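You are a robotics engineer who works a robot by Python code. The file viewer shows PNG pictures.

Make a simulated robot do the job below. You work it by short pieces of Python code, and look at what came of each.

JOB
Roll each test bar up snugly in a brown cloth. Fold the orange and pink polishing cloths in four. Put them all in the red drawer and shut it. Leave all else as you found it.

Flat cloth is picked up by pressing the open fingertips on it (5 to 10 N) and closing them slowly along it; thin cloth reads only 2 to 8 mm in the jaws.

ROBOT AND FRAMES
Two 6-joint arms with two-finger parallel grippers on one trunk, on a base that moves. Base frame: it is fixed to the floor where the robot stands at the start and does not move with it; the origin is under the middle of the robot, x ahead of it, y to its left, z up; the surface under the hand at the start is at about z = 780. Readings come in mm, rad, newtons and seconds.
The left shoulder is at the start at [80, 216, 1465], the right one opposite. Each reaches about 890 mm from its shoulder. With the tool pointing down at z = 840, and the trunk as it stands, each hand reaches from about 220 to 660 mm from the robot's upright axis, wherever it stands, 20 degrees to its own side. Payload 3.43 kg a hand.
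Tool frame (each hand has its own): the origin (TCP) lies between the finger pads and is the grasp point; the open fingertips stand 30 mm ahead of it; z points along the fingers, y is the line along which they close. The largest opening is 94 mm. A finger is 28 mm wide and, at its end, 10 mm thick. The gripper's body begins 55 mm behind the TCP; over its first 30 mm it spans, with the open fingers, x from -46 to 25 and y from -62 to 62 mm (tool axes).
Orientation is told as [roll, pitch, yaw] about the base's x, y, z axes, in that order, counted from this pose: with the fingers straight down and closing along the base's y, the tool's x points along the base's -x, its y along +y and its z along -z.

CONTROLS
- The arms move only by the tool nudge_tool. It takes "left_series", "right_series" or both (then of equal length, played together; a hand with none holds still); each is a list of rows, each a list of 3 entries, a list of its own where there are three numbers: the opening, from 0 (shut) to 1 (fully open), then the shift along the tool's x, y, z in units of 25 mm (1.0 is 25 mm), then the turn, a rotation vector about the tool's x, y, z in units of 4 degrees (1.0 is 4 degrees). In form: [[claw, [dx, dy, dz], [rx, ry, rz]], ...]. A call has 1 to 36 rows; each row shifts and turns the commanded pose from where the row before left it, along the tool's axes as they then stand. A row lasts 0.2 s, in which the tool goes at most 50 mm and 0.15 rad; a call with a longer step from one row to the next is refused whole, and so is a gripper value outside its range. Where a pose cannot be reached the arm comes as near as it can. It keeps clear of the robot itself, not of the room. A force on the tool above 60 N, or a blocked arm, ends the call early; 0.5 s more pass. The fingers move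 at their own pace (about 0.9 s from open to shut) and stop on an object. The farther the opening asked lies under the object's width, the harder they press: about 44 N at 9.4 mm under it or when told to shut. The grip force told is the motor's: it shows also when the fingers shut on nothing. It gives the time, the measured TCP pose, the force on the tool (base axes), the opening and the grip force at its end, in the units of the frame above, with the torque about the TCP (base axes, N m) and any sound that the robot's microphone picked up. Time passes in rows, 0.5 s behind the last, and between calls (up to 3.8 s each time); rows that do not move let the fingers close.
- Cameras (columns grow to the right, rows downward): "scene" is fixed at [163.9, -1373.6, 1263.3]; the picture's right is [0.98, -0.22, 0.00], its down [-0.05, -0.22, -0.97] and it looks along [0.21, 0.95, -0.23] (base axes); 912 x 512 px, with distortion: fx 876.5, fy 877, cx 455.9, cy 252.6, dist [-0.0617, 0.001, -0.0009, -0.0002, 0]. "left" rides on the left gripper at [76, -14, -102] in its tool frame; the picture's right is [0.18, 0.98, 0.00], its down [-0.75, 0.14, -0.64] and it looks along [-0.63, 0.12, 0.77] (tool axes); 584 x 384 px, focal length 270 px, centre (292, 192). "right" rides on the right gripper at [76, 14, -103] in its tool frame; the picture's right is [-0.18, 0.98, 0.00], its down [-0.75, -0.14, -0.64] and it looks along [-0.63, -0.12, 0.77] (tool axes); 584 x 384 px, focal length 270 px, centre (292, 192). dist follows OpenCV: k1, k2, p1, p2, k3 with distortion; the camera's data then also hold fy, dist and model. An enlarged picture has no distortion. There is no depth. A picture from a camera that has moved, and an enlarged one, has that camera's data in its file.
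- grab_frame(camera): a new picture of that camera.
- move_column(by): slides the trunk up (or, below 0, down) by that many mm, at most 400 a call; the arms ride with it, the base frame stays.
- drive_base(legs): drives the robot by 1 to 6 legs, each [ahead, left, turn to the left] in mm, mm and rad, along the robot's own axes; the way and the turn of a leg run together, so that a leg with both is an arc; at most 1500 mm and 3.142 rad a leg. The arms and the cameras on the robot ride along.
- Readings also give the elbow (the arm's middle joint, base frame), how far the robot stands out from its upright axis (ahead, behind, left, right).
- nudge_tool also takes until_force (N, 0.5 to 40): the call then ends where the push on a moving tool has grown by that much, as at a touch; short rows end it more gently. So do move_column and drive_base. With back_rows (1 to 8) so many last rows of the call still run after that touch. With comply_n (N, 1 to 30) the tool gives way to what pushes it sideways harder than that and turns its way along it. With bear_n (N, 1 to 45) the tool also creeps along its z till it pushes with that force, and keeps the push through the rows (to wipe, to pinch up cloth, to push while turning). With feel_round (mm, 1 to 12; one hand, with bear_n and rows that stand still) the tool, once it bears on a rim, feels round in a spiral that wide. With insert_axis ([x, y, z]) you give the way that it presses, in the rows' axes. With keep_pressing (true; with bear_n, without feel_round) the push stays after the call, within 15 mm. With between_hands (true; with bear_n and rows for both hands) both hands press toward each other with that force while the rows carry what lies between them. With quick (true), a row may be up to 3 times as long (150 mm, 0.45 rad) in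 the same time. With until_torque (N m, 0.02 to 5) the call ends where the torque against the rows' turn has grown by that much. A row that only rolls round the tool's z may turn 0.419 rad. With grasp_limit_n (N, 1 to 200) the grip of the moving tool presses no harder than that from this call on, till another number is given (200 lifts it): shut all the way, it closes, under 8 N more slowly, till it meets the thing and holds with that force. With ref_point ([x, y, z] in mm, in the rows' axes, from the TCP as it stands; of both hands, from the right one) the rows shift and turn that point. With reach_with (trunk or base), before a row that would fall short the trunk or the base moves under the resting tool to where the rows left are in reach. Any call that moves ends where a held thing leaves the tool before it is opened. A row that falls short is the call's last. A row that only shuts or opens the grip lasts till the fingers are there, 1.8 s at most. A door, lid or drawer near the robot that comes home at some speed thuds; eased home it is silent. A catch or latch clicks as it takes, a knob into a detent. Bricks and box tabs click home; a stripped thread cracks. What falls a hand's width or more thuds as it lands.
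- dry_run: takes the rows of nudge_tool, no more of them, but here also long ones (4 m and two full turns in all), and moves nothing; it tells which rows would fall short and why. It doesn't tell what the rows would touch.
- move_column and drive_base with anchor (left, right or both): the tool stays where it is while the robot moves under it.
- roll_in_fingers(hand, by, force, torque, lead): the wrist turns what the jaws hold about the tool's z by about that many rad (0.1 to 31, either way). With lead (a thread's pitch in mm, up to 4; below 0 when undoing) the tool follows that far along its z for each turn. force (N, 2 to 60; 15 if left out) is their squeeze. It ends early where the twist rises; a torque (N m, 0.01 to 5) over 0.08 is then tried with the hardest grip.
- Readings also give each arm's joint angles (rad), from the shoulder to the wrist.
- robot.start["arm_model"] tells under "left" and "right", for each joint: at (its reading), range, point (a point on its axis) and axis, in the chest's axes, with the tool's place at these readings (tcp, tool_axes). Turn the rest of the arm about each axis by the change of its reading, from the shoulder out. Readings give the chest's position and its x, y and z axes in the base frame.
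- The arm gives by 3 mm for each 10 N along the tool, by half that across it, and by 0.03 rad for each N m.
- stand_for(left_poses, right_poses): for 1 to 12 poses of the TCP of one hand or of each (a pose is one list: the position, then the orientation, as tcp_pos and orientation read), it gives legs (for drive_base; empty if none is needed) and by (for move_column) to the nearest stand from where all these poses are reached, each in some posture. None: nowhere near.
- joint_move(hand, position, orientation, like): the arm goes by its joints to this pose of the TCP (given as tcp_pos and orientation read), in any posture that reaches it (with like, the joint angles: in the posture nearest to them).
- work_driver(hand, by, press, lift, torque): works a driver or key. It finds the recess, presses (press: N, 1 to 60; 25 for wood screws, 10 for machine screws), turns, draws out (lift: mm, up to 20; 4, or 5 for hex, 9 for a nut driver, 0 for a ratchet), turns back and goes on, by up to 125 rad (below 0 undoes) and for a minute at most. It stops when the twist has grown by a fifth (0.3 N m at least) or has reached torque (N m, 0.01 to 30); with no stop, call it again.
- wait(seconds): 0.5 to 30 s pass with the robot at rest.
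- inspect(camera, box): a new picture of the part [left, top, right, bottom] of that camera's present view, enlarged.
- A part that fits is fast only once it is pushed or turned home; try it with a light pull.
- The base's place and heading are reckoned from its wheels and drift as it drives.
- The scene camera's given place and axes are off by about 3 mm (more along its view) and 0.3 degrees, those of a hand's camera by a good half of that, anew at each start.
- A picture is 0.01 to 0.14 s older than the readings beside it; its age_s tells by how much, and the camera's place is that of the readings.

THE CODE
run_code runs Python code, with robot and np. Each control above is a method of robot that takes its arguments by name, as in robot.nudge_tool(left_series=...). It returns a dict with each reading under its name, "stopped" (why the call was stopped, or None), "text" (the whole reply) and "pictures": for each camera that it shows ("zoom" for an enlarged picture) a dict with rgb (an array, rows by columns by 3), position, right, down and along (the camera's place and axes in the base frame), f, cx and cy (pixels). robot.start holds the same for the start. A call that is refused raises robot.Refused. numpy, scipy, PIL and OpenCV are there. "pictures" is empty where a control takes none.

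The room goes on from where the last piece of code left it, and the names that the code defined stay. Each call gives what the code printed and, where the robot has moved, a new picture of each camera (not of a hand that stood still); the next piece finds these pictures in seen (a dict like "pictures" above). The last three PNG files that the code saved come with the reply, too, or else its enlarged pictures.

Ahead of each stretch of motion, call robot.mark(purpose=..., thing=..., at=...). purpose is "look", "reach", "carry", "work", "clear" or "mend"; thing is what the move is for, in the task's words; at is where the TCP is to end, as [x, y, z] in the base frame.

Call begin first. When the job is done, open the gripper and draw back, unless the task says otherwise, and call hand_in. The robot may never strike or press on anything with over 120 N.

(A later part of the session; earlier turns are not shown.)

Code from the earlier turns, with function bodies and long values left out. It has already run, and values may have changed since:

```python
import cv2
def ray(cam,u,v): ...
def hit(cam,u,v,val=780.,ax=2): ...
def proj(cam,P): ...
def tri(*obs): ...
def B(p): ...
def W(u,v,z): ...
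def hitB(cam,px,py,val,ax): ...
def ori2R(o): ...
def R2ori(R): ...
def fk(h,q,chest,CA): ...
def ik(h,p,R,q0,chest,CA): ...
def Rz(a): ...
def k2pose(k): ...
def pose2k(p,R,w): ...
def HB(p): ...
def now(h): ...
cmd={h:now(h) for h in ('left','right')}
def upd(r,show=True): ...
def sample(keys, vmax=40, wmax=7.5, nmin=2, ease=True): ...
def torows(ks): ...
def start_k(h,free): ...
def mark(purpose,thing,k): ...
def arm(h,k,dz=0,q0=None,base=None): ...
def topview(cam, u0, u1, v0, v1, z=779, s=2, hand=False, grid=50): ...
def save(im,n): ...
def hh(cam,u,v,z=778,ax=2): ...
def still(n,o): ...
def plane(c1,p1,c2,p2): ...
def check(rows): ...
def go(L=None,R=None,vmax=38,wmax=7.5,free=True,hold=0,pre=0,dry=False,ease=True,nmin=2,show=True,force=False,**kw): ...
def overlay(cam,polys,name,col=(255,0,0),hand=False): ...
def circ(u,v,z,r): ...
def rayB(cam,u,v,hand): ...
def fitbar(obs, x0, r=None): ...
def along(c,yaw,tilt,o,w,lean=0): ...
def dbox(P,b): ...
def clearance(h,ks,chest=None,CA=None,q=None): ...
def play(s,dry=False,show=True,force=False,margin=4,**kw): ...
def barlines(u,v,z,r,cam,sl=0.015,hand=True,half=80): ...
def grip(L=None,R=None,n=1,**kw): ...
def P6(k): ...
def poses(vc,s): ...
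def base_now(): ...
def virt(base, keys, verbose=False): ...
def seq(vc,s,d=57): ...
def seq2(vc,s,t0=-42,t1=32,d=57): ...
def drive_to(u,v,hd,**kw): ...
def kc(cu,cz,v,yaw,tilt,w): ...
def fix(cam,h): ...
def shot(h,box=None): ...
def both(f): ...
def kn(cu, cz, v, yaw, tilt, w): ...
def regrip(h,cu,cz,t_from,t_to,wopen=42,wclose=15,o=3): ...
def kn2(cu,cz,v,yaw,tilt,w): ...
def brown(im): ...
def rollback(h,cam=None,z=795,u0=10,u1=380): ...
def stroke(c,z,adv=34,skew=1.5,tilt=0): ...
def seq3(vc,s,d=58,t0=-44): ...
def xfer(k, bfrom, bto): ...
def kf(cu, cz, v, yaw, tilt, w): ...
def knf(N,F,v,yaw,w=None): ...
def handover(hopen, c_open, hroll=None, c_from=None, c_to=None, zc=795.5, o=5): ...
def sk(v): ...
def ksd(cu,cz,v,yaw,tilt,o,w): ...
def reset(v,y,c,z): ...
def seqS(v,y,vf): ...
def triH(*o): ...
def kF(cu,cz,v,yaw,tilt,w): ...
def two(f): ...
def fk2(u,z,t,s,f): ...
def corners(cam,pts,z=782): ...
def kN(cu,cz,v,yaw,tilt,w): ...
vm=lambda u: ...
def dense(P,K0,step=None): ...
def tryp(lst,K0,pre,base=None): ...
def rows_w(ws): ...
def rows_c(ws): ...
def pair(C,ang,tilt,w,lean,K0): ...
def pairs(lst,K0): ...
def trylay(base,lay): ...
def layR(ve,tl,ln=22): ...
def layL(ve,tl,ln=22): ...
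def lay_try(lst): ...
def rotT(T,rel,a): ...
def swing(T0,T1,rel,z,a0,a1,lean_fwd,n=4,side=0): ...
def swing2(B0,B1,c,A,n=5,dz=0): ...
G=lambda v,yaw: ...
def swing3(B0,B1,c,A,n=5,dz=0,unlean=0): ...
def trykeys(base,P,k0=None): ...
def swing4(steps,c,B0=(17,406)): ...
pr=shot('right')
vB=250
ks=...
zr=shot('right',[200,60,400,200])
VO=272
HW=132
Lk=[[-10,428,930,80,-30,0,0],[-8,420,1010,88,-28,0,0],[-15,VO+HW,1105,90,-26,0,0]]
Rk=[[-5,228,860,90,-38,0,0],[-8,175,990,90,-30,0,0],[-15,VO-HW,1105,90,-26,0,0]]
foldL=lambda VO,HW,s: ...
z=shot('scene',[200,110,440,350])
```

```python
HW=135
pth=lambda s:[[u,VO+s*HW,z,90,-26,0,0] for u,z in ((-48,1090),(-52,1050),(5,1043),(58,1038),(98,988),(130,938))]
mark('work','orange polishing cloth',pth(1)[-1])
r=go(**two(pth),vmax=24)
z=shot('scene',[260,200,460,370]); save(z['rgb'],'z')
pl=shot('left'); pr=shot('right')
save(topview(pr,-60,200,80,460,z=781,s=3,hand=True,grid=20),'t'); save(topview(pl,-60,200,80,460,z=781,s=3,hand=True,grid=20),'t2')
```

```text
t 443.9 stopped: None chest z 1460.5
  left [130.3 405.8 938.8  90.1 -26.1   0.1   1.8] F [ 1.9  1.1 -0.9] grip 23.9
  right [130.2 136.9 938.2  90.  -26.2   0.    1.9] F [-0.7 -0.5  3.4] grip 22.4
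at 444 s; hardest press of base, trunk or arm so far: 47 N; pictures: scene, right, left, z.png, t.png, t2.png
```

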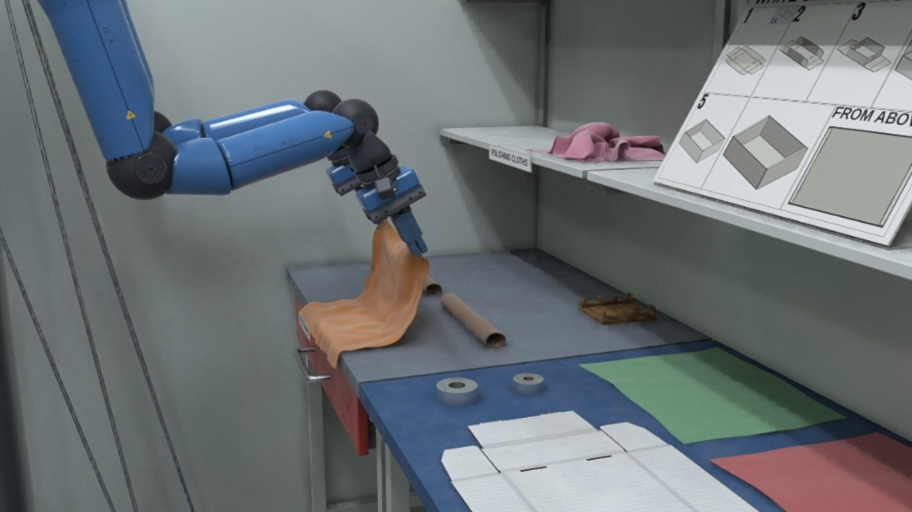

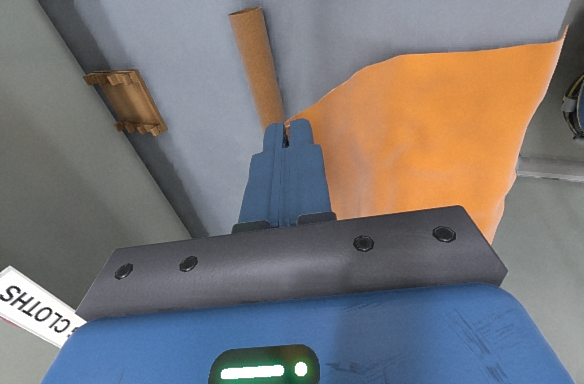

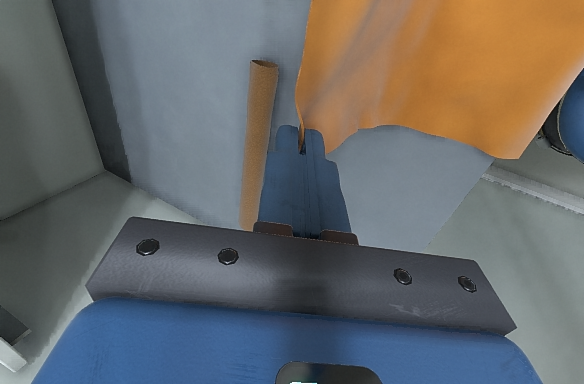

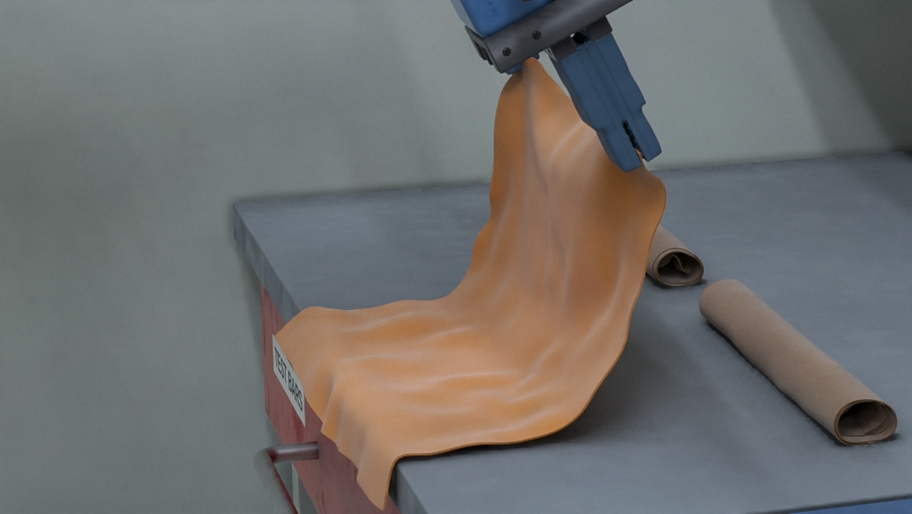

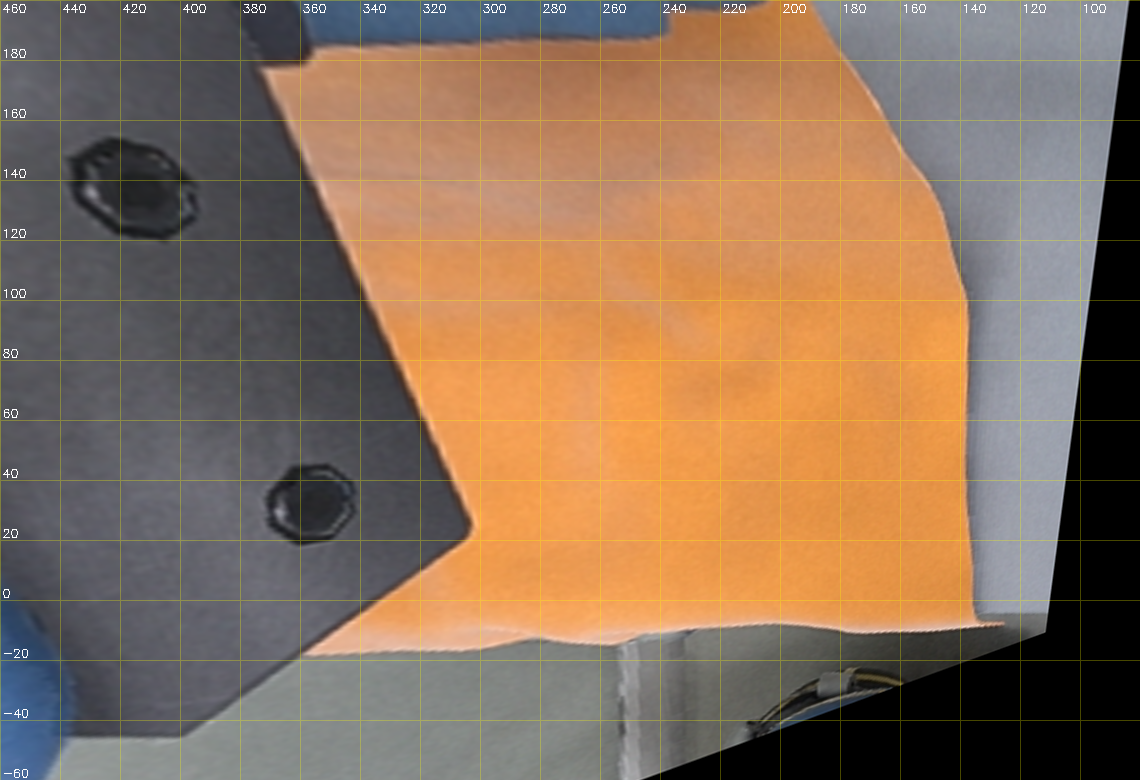

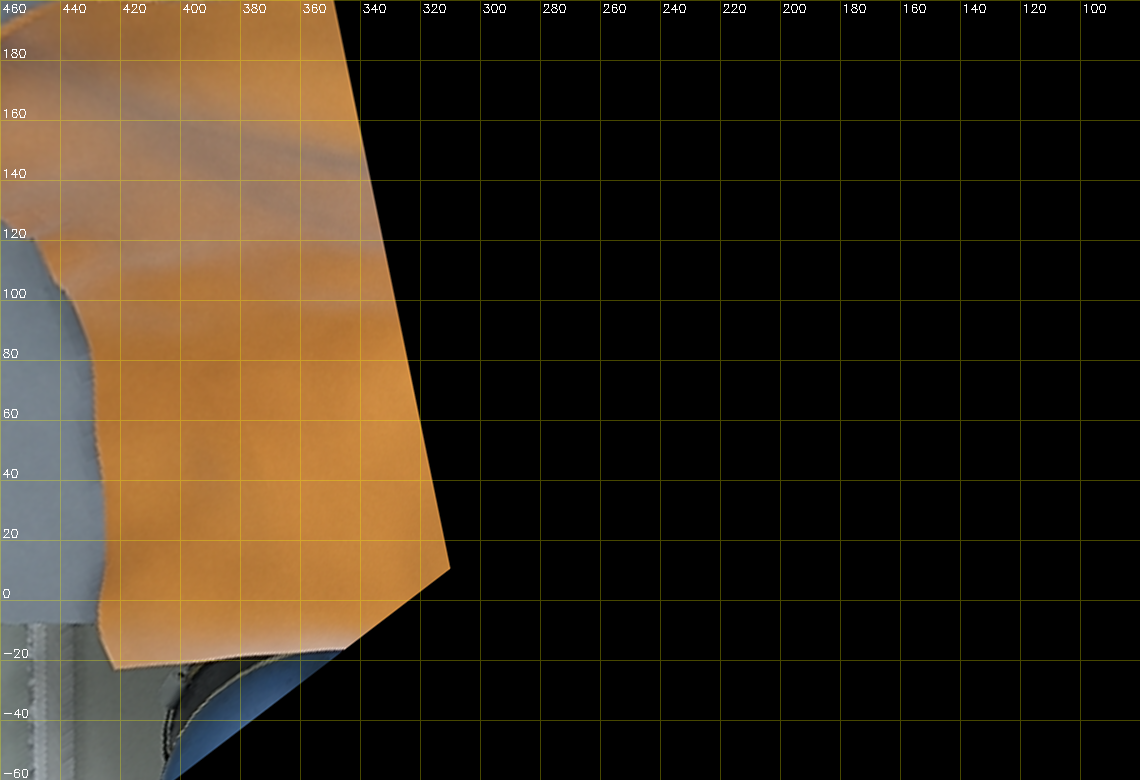

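```python
VO=276
r=go(**two(lambda s:[[165,VO+s*HW,940,90,-26,0,0],[197,VO+s*HW,940,90,-26,0,0]]),vmax=14)
z=shot('scene',[260,200,460,370]); save(z['rgb'],'z')
pl=shot('left'); pr=shot('right')
save(topview(z,-40,200,100,460,z=779.5,s=3,grid=20),'t')
```

```text
t 446.0 stopped: None chest z 1460.5
  left [196.8 411.7 940.   90.1 -26.1   0.1   1.8] F [ 0.6 -0.9  0.3] grip 23.9
  right [197.1 140.6 940.   90.  -26.2   0.    1.9] F [-2.7  0.2 -0.2] grip 22.7
at 447 s; hardest press of base, trunk or arm so far: 47 N; pictures: scene, right, left, z.png, t.png
```

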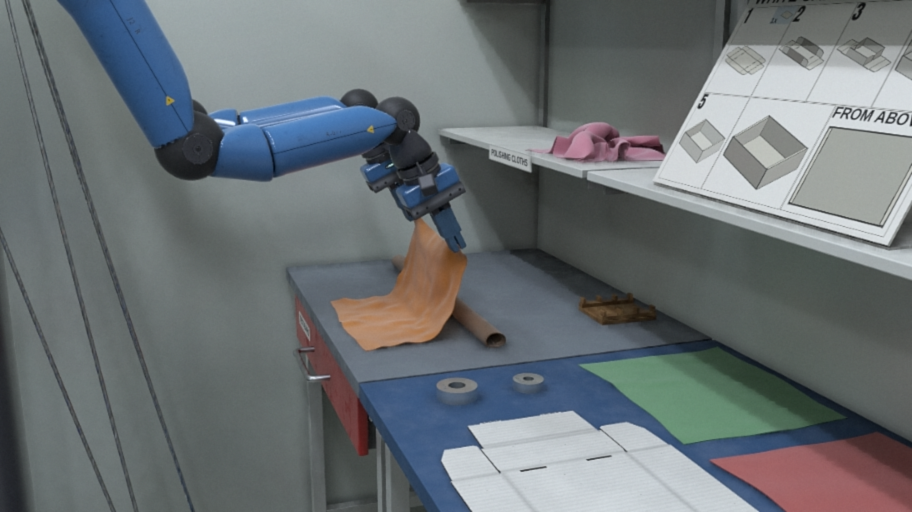

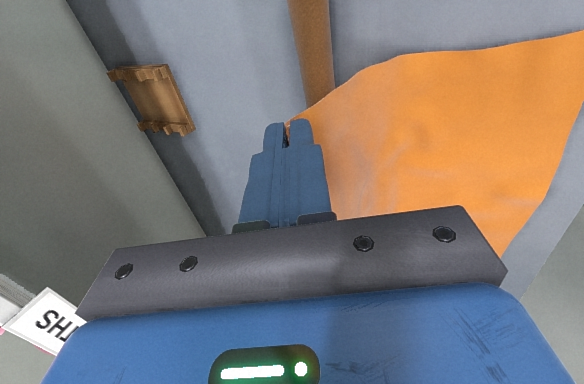

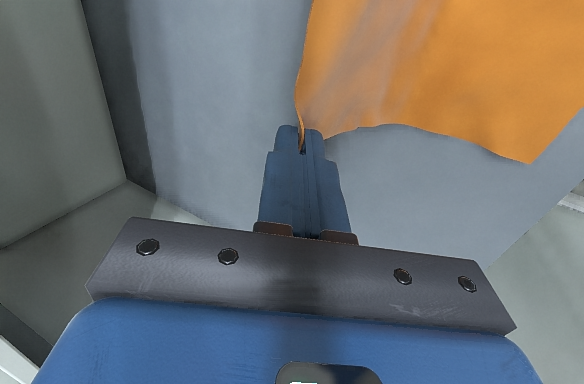

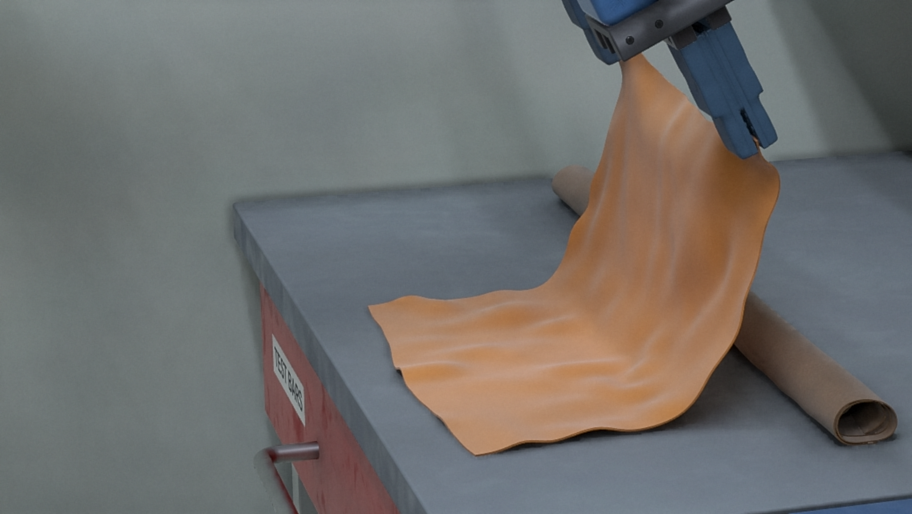

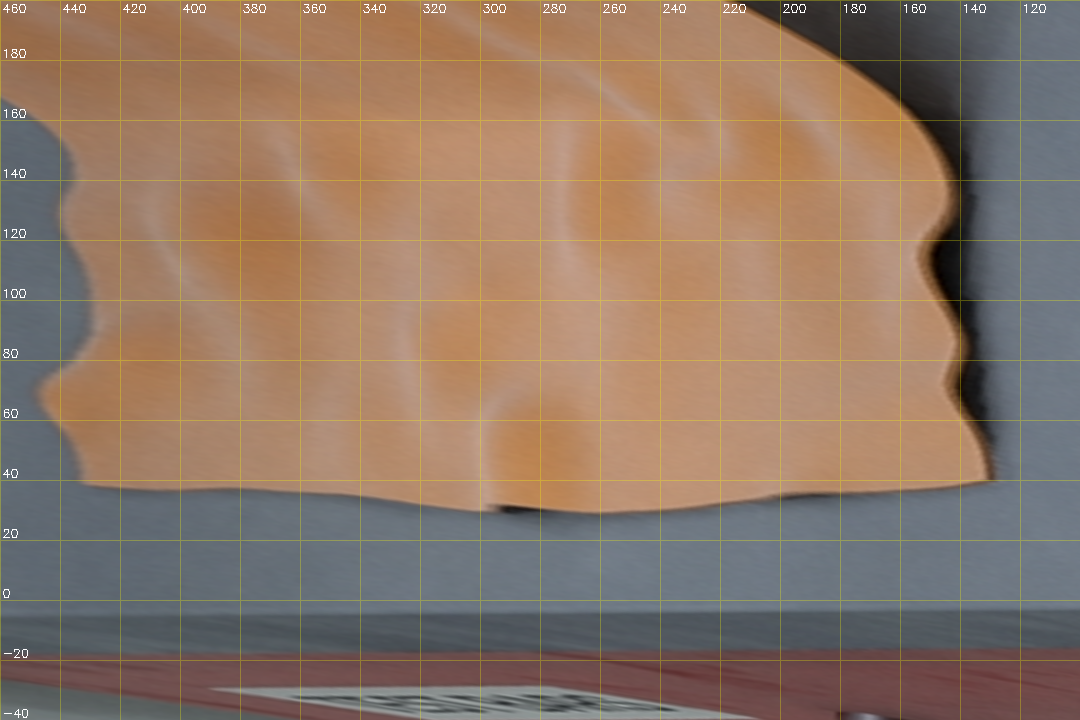

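```python
VO=281; HW=136
pth=lambda s:[[u,VO+s*HW,z,90,t,0,0] for u,z,t in ((170,922,-26),(130,900,-28),(90,862,-31),(62,822,-29),(49,793,-24))]
r=go(**two(pth),vmax=[26,26,26,22,14])
z=shot('scene',[280,260,480,370]); save(z['rgb'],'z')
pl=shot('left'); pr=shot('right')
save(topview(pr,0,220,100,240,z=782,s=4,hand=True,grid=20),'t'); save(topview(pl,0,220,320,460,z=782,s=4,hand=True,grid=20),'t2')
```

```text
t 449.4 stopped: None chest z 1460.5
  left [ 48.6 416.5 793.3  89.6 -23.7  -0.3   1.8] F [0.1 0.8 1.7] grip 23.6
  right [ 48.4 145.1 793.5  89.9 -23.6  -0.3   1.9] F [-0.9  0.1  2.4] grip 23.0
at 449 s; hardest press of base, trunk or arm so far: 47 N; pictures: scene, right, left, z.png, t.png, t2.png
```

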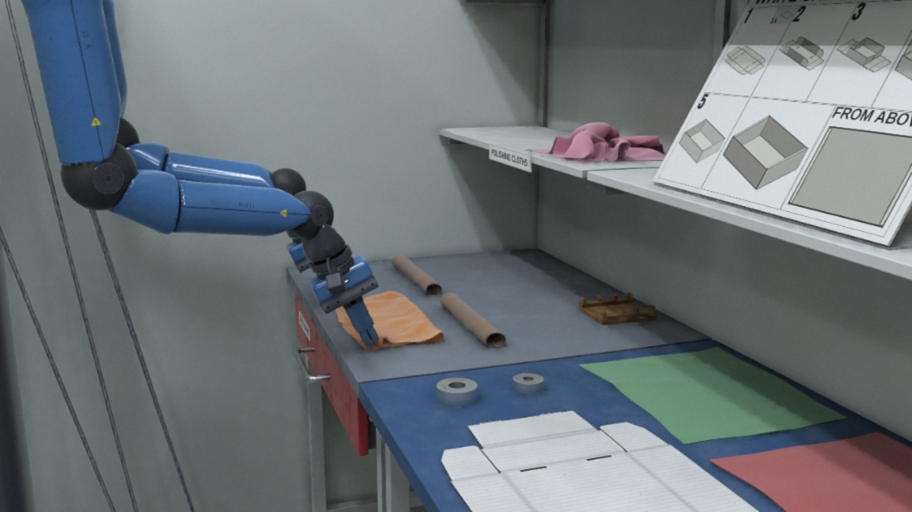

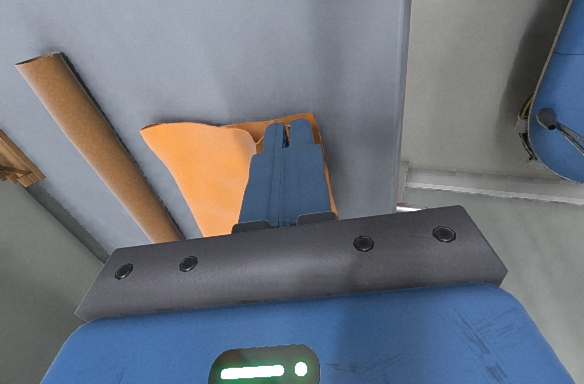

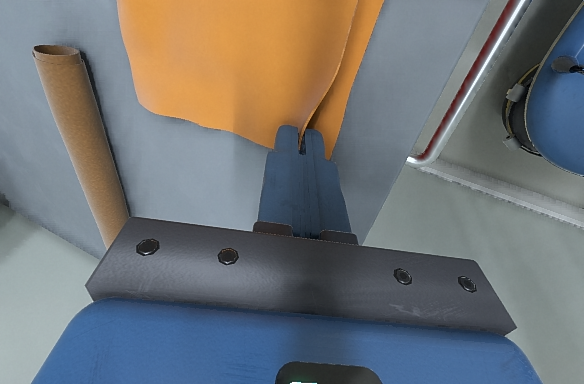

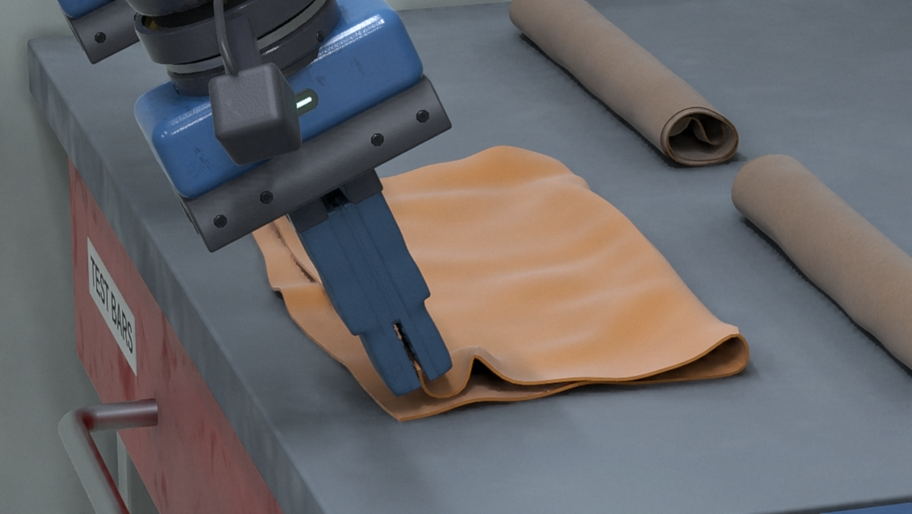

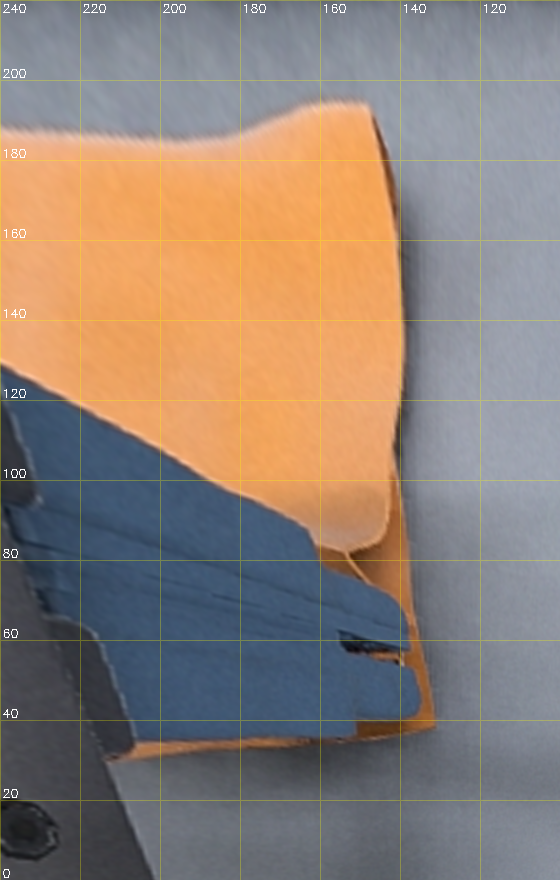

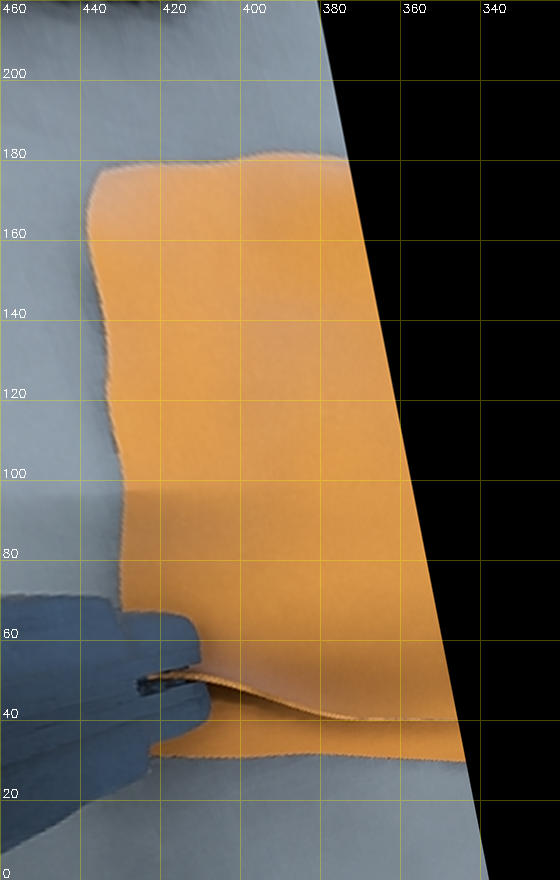

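```python
r=go(**two(lambda s:[[45,VO+s*HW,791,90,-24,0,0]]),vmax=4,ease=False,show=False)
r=grip(L=14,R=14)
mark('clear','orange polishing cloth',[30,VO+HW,850,90,-24,0,20])
r=go(**two(lambda s:[[47,VO+s*HW,803,90,-22,0,14],[40,VO+s*HW,835,90,-20,0,24]]),vmax=[7,18])
z=shot('scene',[300,270,470,365]); save(z['rgb'],'z')
pl=shot('left'); pr=shot('right')
save(topview(pr,0,220,100,300,z=782,s=4,hand=True,grid=20),'t'); save(topview(pl,0,220,260,460,z=782,s=4,hand=True,grid=20),'t2')
```

```text
t 450.9 stopped: None chest z 1460.5
  left [ 45.1 417.4 791.5  90.  -24.2   0.   13.8] F [ 1.1  0.6 -1.1] grip 0.0
  right [ 44.1 145.  791.3  89.9 -23.9   0.2  13.9] F [ 0.9 -0.8  3.1] grip 0.2
  > left_mean force: [1.05, 0.31, -0.1]
  > right_mean force: [-0.23, -0.43, 3.5]
t 452.6 stopped: None chest z 1460.4
  left [ 39.9 416.9 834.7  90.  -20.2   0.1  23.8] F [ 1.3  0.2 -0.6] grip 0.1
  right [ 39.9 145.5 835.   90.  -20.4   0.   23.9] F [-0.7 -1.1  0.6] grip 0.0
at 453 s; hardest press of base, trunk or arm so far: 47 N; pictures: scene, right, left, z.png, t.png, t2.png
```

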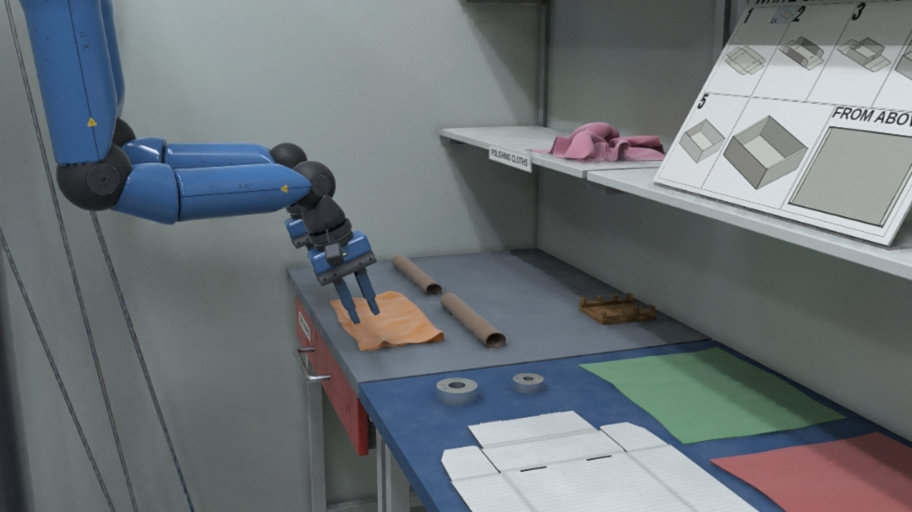

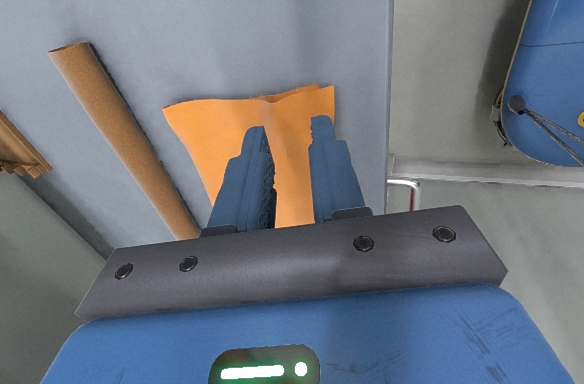

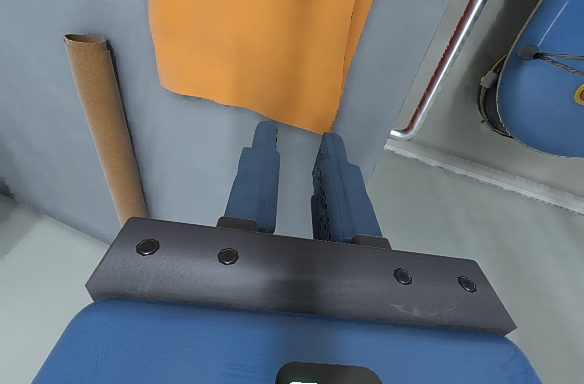

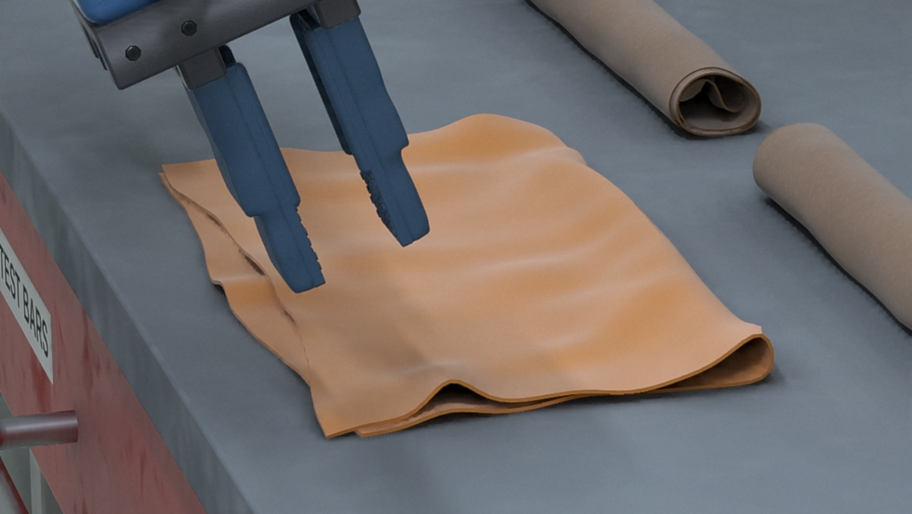

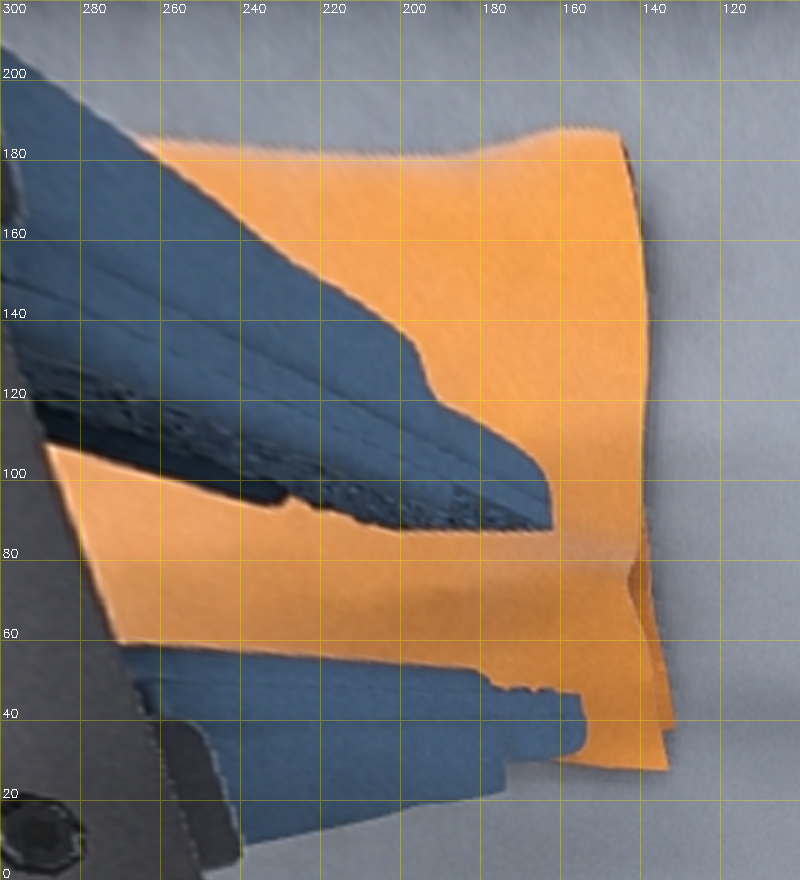

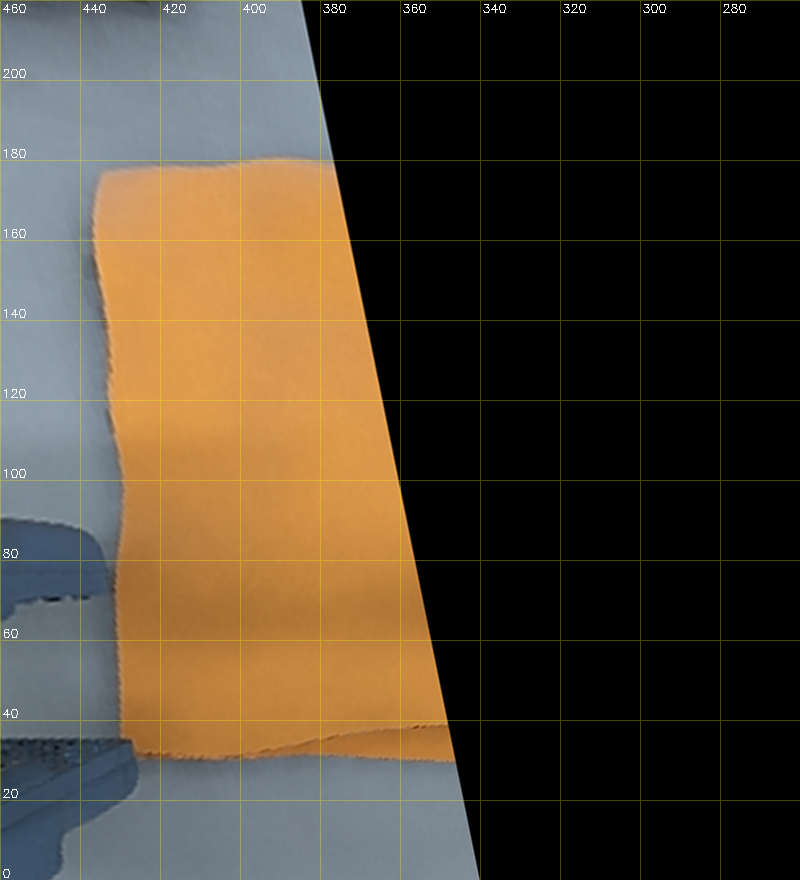

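```python
z=shot('scene',[300,270,470,365]); save(topview(z,0,220,110,460,z=780.5,s=3,grid=20),'t')
vG=309.5
inL=[[25,390,845,90,-30,0,45],[18,vG+8,815,90,-43,0,60],kF(55,797,vG,90,-45,50)]
def Hpath(vG,vE,tf,yl):
    L=[kF(55,783,vG,yl,-45,50),kF(-4,783,vG,yl,-45,62),kN(-11,753,vG,yl,-50,62),[-5,vG,788,yl,-45,0,0],[-5,vG,788,yl,-45,0,0],[10,vG,880,yl,-42,0,0],[20,vG+4,965,yl,-40,0,0],[20,(vG+vE)/2,872,yl,-32,0,0],[20,vE,802,yl,-24,0,0]]
    R=[[120,190,860,90,0,0,40],[125,230,850,90,0,0,40],[125,270,830,90,tf,0,40],[118,vG,800,90,tf,0,40],[112,vG,783,90,tf,0,0],[127,vG,880,90,tf,0,0],[137,vG+4,965,90,tf,0,0],[137,(vG+vE)/2,872,90,tf,0,0],[137,vE,802,90,tf,0,0]]
    return L,R
for tf in (0,-6):
    L,R=Hpath(vG,165,tf,90)
    print(tf,trykeys(base_now(),dict(L=inL+L,R=[[60,150,845,90,-14,0,30],[90,160,855,90,-6,0,40],[110,170,860,90,0,0,40]]+R)))
```

```text
0 (22, ['right : row 11 (row 11: is stretched; short by 36.0 mm and 0.0 rad; another posture of reaches the last pose; '])
-6 (22, ['left : row 22 (row 22: would meet the other arm; short by 30.0 mm and 0.035 rad; the last pose is in reach wit'])
at 453 s; hardest press of base, trunk or arm so far: 47 N; pictures: scene, t.png
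```

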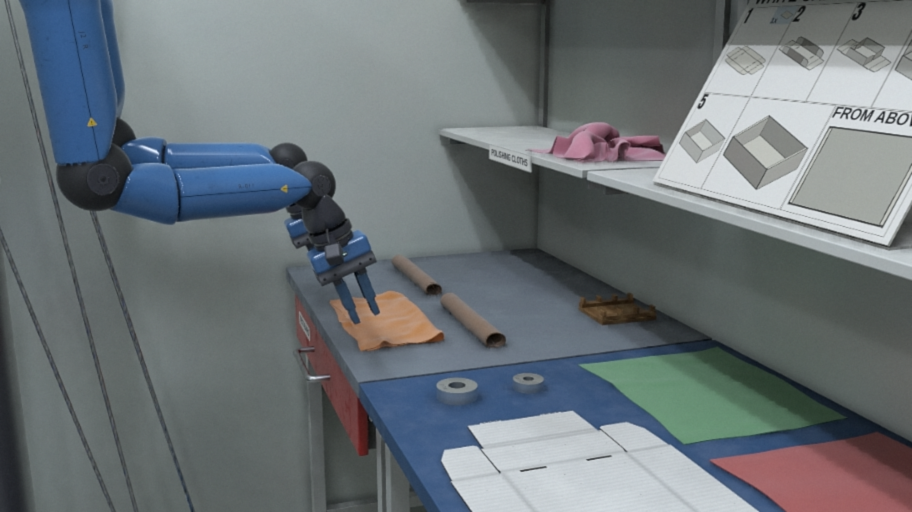

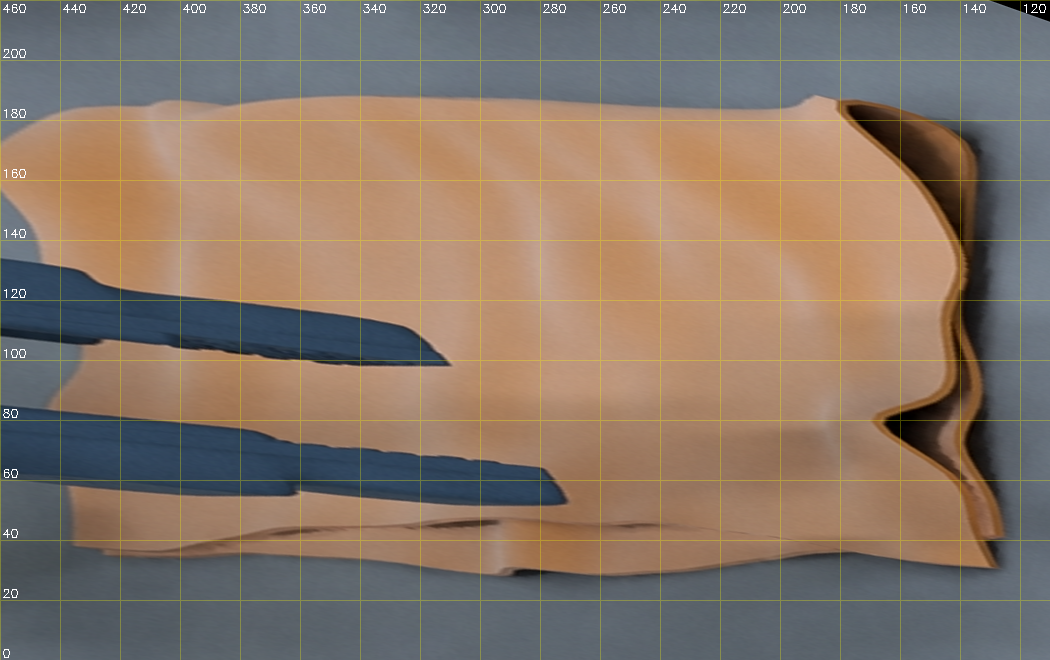

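```python
def Hp(vG,vE,tf0,tf1,tl1,yl=90):
    L=[kF(57,783,vG,yl,-38,94),kF(-4,783,vG,yl,-42,80),kN(-11,753,vG,yl,-48,62),[-5,vG,788,yl,-45,0,0],[-5,vG,788,yl,-45,0,0],[5,vG,880,yl,-45,0,0],[12,vG+4,965,yl,-45,0,0],[12,(vG+vE)/2,872,yl,(tl1-45)/2,0,0],[12,vE,802,yl,tl1,0,0]]
    R=[[120,190,860,90,0,0,40],[125,230,850,90,0,0,40],[125,270,830,90,tf0,0,40],[112,vG,800,90,tf0,0,40],[106,vG,783,90,tf0,0,0],[116,vG,880,90,tf1,0,0],[123,vG+4,965,90,tf1,0,0],[123,(vG+vE)/2,872,90,tf1,0,0],[123,vE,802,90,tf1,0,0]]
    return L,R
inL=[[25,390,845,90,-30,0,60],[12,vG+8,812,90,-37,0,94],kF(57,797,vG,90,-38,94)]
inR=[[60,150,845,90,-14,0,30],[90,160,855,90,-6,0,40],[110,170,860,90,0,0,40]]
for a in ((0,5,-35),(-3,8,-30),(-3,10,-38),(0,0,-40)):
    L,R=Hp(vG,165,*a)
    print(a,trykeys(base_now(),dict(L=inL+L,R=inR+R)))
```

```text
(0, 5, -35) (22, ['right : row 11 (row 11: is stretched; short by 34.0 mm and 0.0 rad; another posture of reaches the last pose; '])
(-3, 8, -30) (22, ['right : row 11, 14, 15, 16, 18, 19, 20, 21, 22 (row 11: is stretched; short by 13.0 mm and 0.0 rad; the last p'])
(-3, 10, -38) (22, ['right : row 11, 22 (row 11: is stretched; short by 13.0 mm and 0.0 rad; the last pose is in reach with the tru'])
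(0, 0, -40) (22, ['right : row 11 (row 11: is stretched; short by 33.0 mm and 0.0 rad; another posture of reaches the last pose; '])
at 453 s; hardest press of base, trunk or arm so far: 47 N; pictures: scene
```

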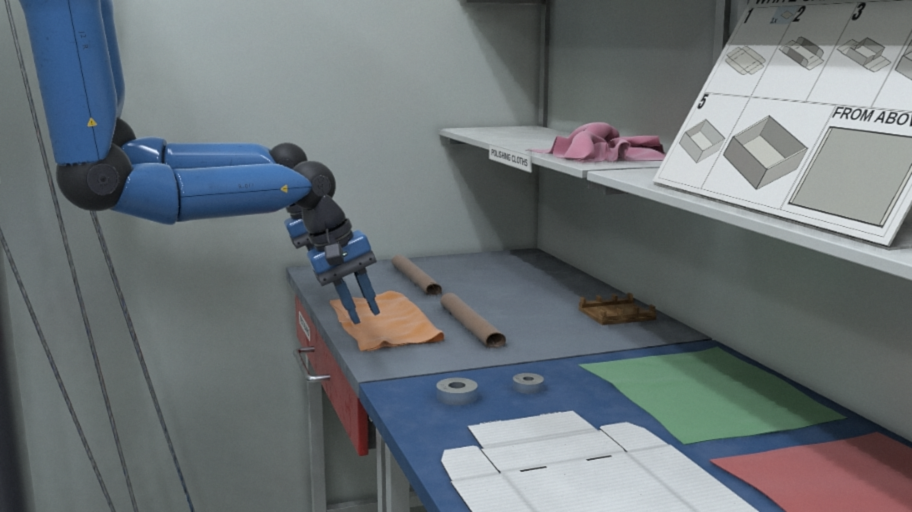

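```python
for zt in (1420,1400):
    base=base_now().copy(); base[2]=zt
    for a in ((0,5,-35),(3,5,-32)):
        L,R=Hp(vG,165,*a); print(zt,a,trykeys(base,dict(L=inL+L,R=inR+R)))
    sh={'left':[[60,330,950,-90,-25,0,60],[200,260,1100,-90,-40,0,60],[300,245,1130,-90,-45,0,60],kF(400,1080,245,-90,-45,66),kF(352,1080,245,-90,-45,66),[300,260,1120,-90,-40,0,0],[215,300,1150,-90,-30,0,0],[-15,400,1105,-90,-26,0,0],[-52,400,1050,-90,-26,0,0]],
        'right':[[60,100,950,90,-25,0,60],[200,102,1100,90,-40,0,60],[300,102,1130,90,-45,0,60],kF(400,1080,102,90,-45,66),kF(352,1080,102,90,-45,66),[300,100,1120,90,-40,0,0],[215,100,1150,90,-30,0,0],[-15,140,1105,90,-26,0,0],[-52,140,1050,90,-26,0,0]]}
    print('   shelf',virt(base,sh))
```

```text
1420 (0, 5, -35) (22, ['every row is in reach'])
1420 (3, 5, -32) (22, ['every row is in reach'])
   shelf ['left hand would fall short: row 8, 9 (row 8: joint 5 at its end (1 is at the shoulder); short by 153.0 mm and 0.052 rad; another posture of the arm re', 'right hand would fall short: row 8, 9 (row 8: joint 5 at its end (1 is at the shoulder); short by 158.0 mm and 0.052 rad; another posture of the arm r']
1400 (0, 5, -35) (22, ['every row is in reach'])
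1400 (3, 5, -32) (22, ['every row is in reach'])
   shelf ['left hand would fall short: row 8, 9 (row 8: joint 5 at its end (1 is at the shoulder); short by 188.0 mm and 0.07 rad', 'right hand would fall short: row 8, 9 (row 8: joint 5 at its end (1 is at the shoulder); short by 193.0 mm and 0.07 rad']
at 453 s; hardest press of base, trunk or arm so far: 47 N; pictures: scene
```

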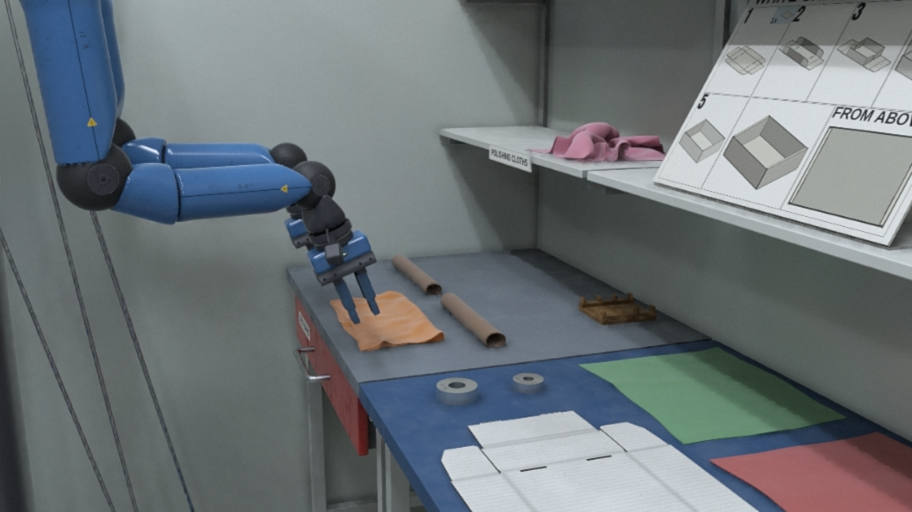

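```python
mark('reach','orange polishing cloth',[-5,vG,788,90,-45,0,0])
r=go(L=[[30,385,850,90,-28,0,60],[18,vG+14,838,90,-36,0,94],kF(58,840,vG,90,-38,94)],R=[[65,152,860,90,-13,0,30],[95,170,885,90,-5,0,40],[112,195,895,90,0,0,40]],show=False)
r=upd(robot.move_column(by=-40))
for h in cmd: cmd[h][:6]=now(h)[:6]
pl=shot('left')
save(topview(pl,-40,200,200,420,z=782,s=4,hand=True,grid=20),'t')
z=shot('scene',[280,280,420,370]); save(z['rgb'],'z')
```

```text
t 455.4 stopped: None chest z 1420.3
  left [ 21.  309.6 771.4  90.4 -37.6   0.1  94. ] F [ 1.2  1.5 -1.1] grip 0.0
  right [112.6 194.4 855.4  90.1   0.2  -0.1  39.9] F [-3.   1.   2.2] grip 0.0
at 455 s; hardest press of base, trunk or arm so far: 47 N; pictures: scene, right, left, t.png, z.png
```

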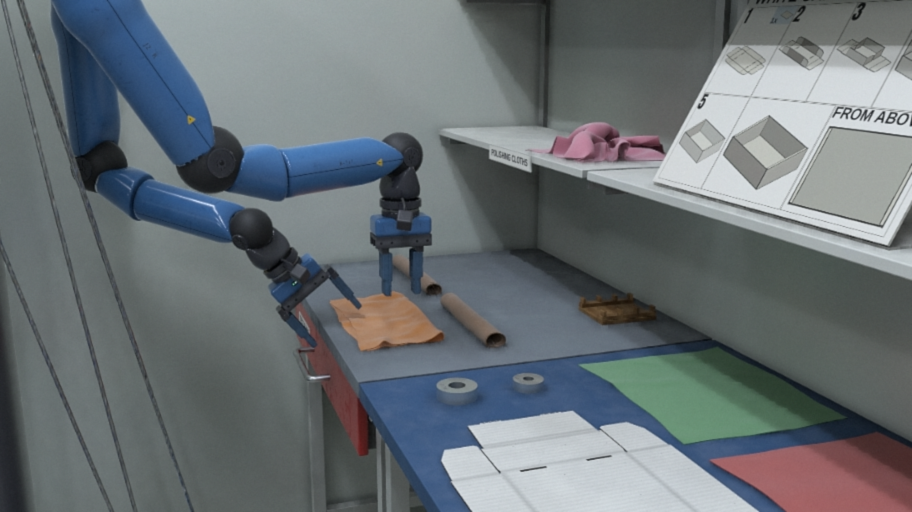

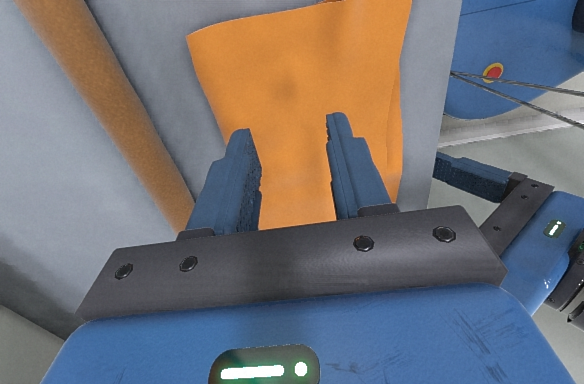

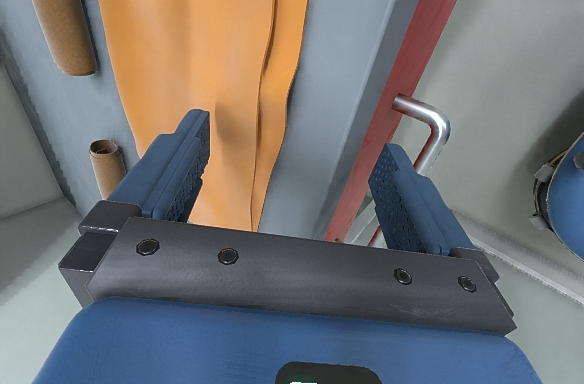

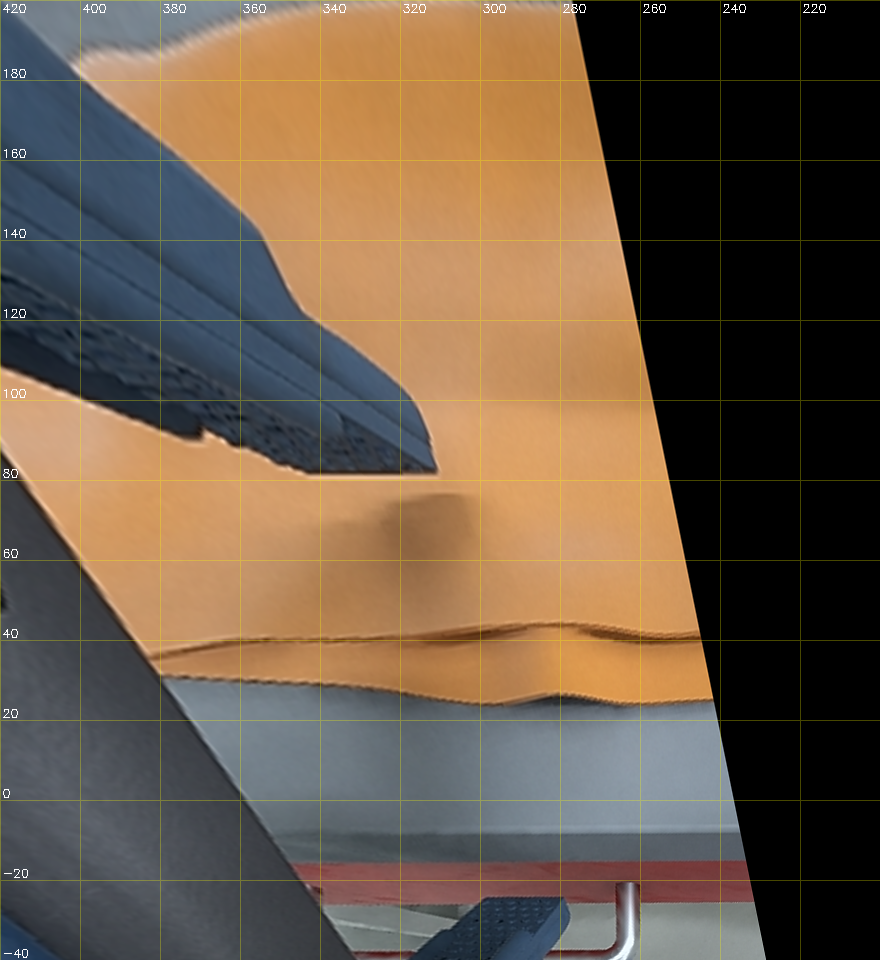

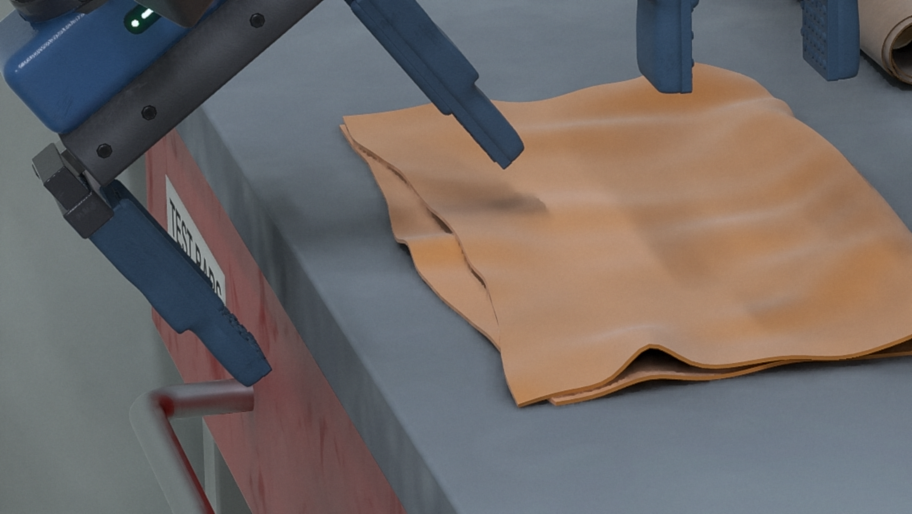

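```python
r=go(L=[kF(55,781.6,vG,90,-38,94)],vmax=9)
r=go(L=[kF(-3,781.6,vG,90,-38,94)],vmax=12,free=False)
pl=shot('left')
save(topview(pl,-60,160,200,420,z=782,s=4,hand=True,grid=20),'t')
z=shot('scene',[270,280,420,375]); save(z['rgb'],'z')
```

```text
t 456.4 stopped: None chest z 1420.4
  left [ 18.2 309.  753.4  89.9 -38.2  -0.4  94. ] F [2.3 0.5 3.5] grip 0.4
  right [112.8 194.4 855.   90.1   0.2  -0.1  39.9] F [-3.   1.1  2.1] grip 0.0
t 458.2 stopped: None chest z 1420.4
  left [-40.1 308.7 753.3  89.7 -38.4  -0.5  94. ] F [2.5 1.1 2.2] grip 0.1
  right [112.7 194.4 855.   90.1   0.2  -0.1  39.9] F [-2.9  1.1  2. ] grip 0.1
at 458 s; hardest press of base, trunk or arm so far: 47 N; pictures: scene, left, t.png, z.png
```

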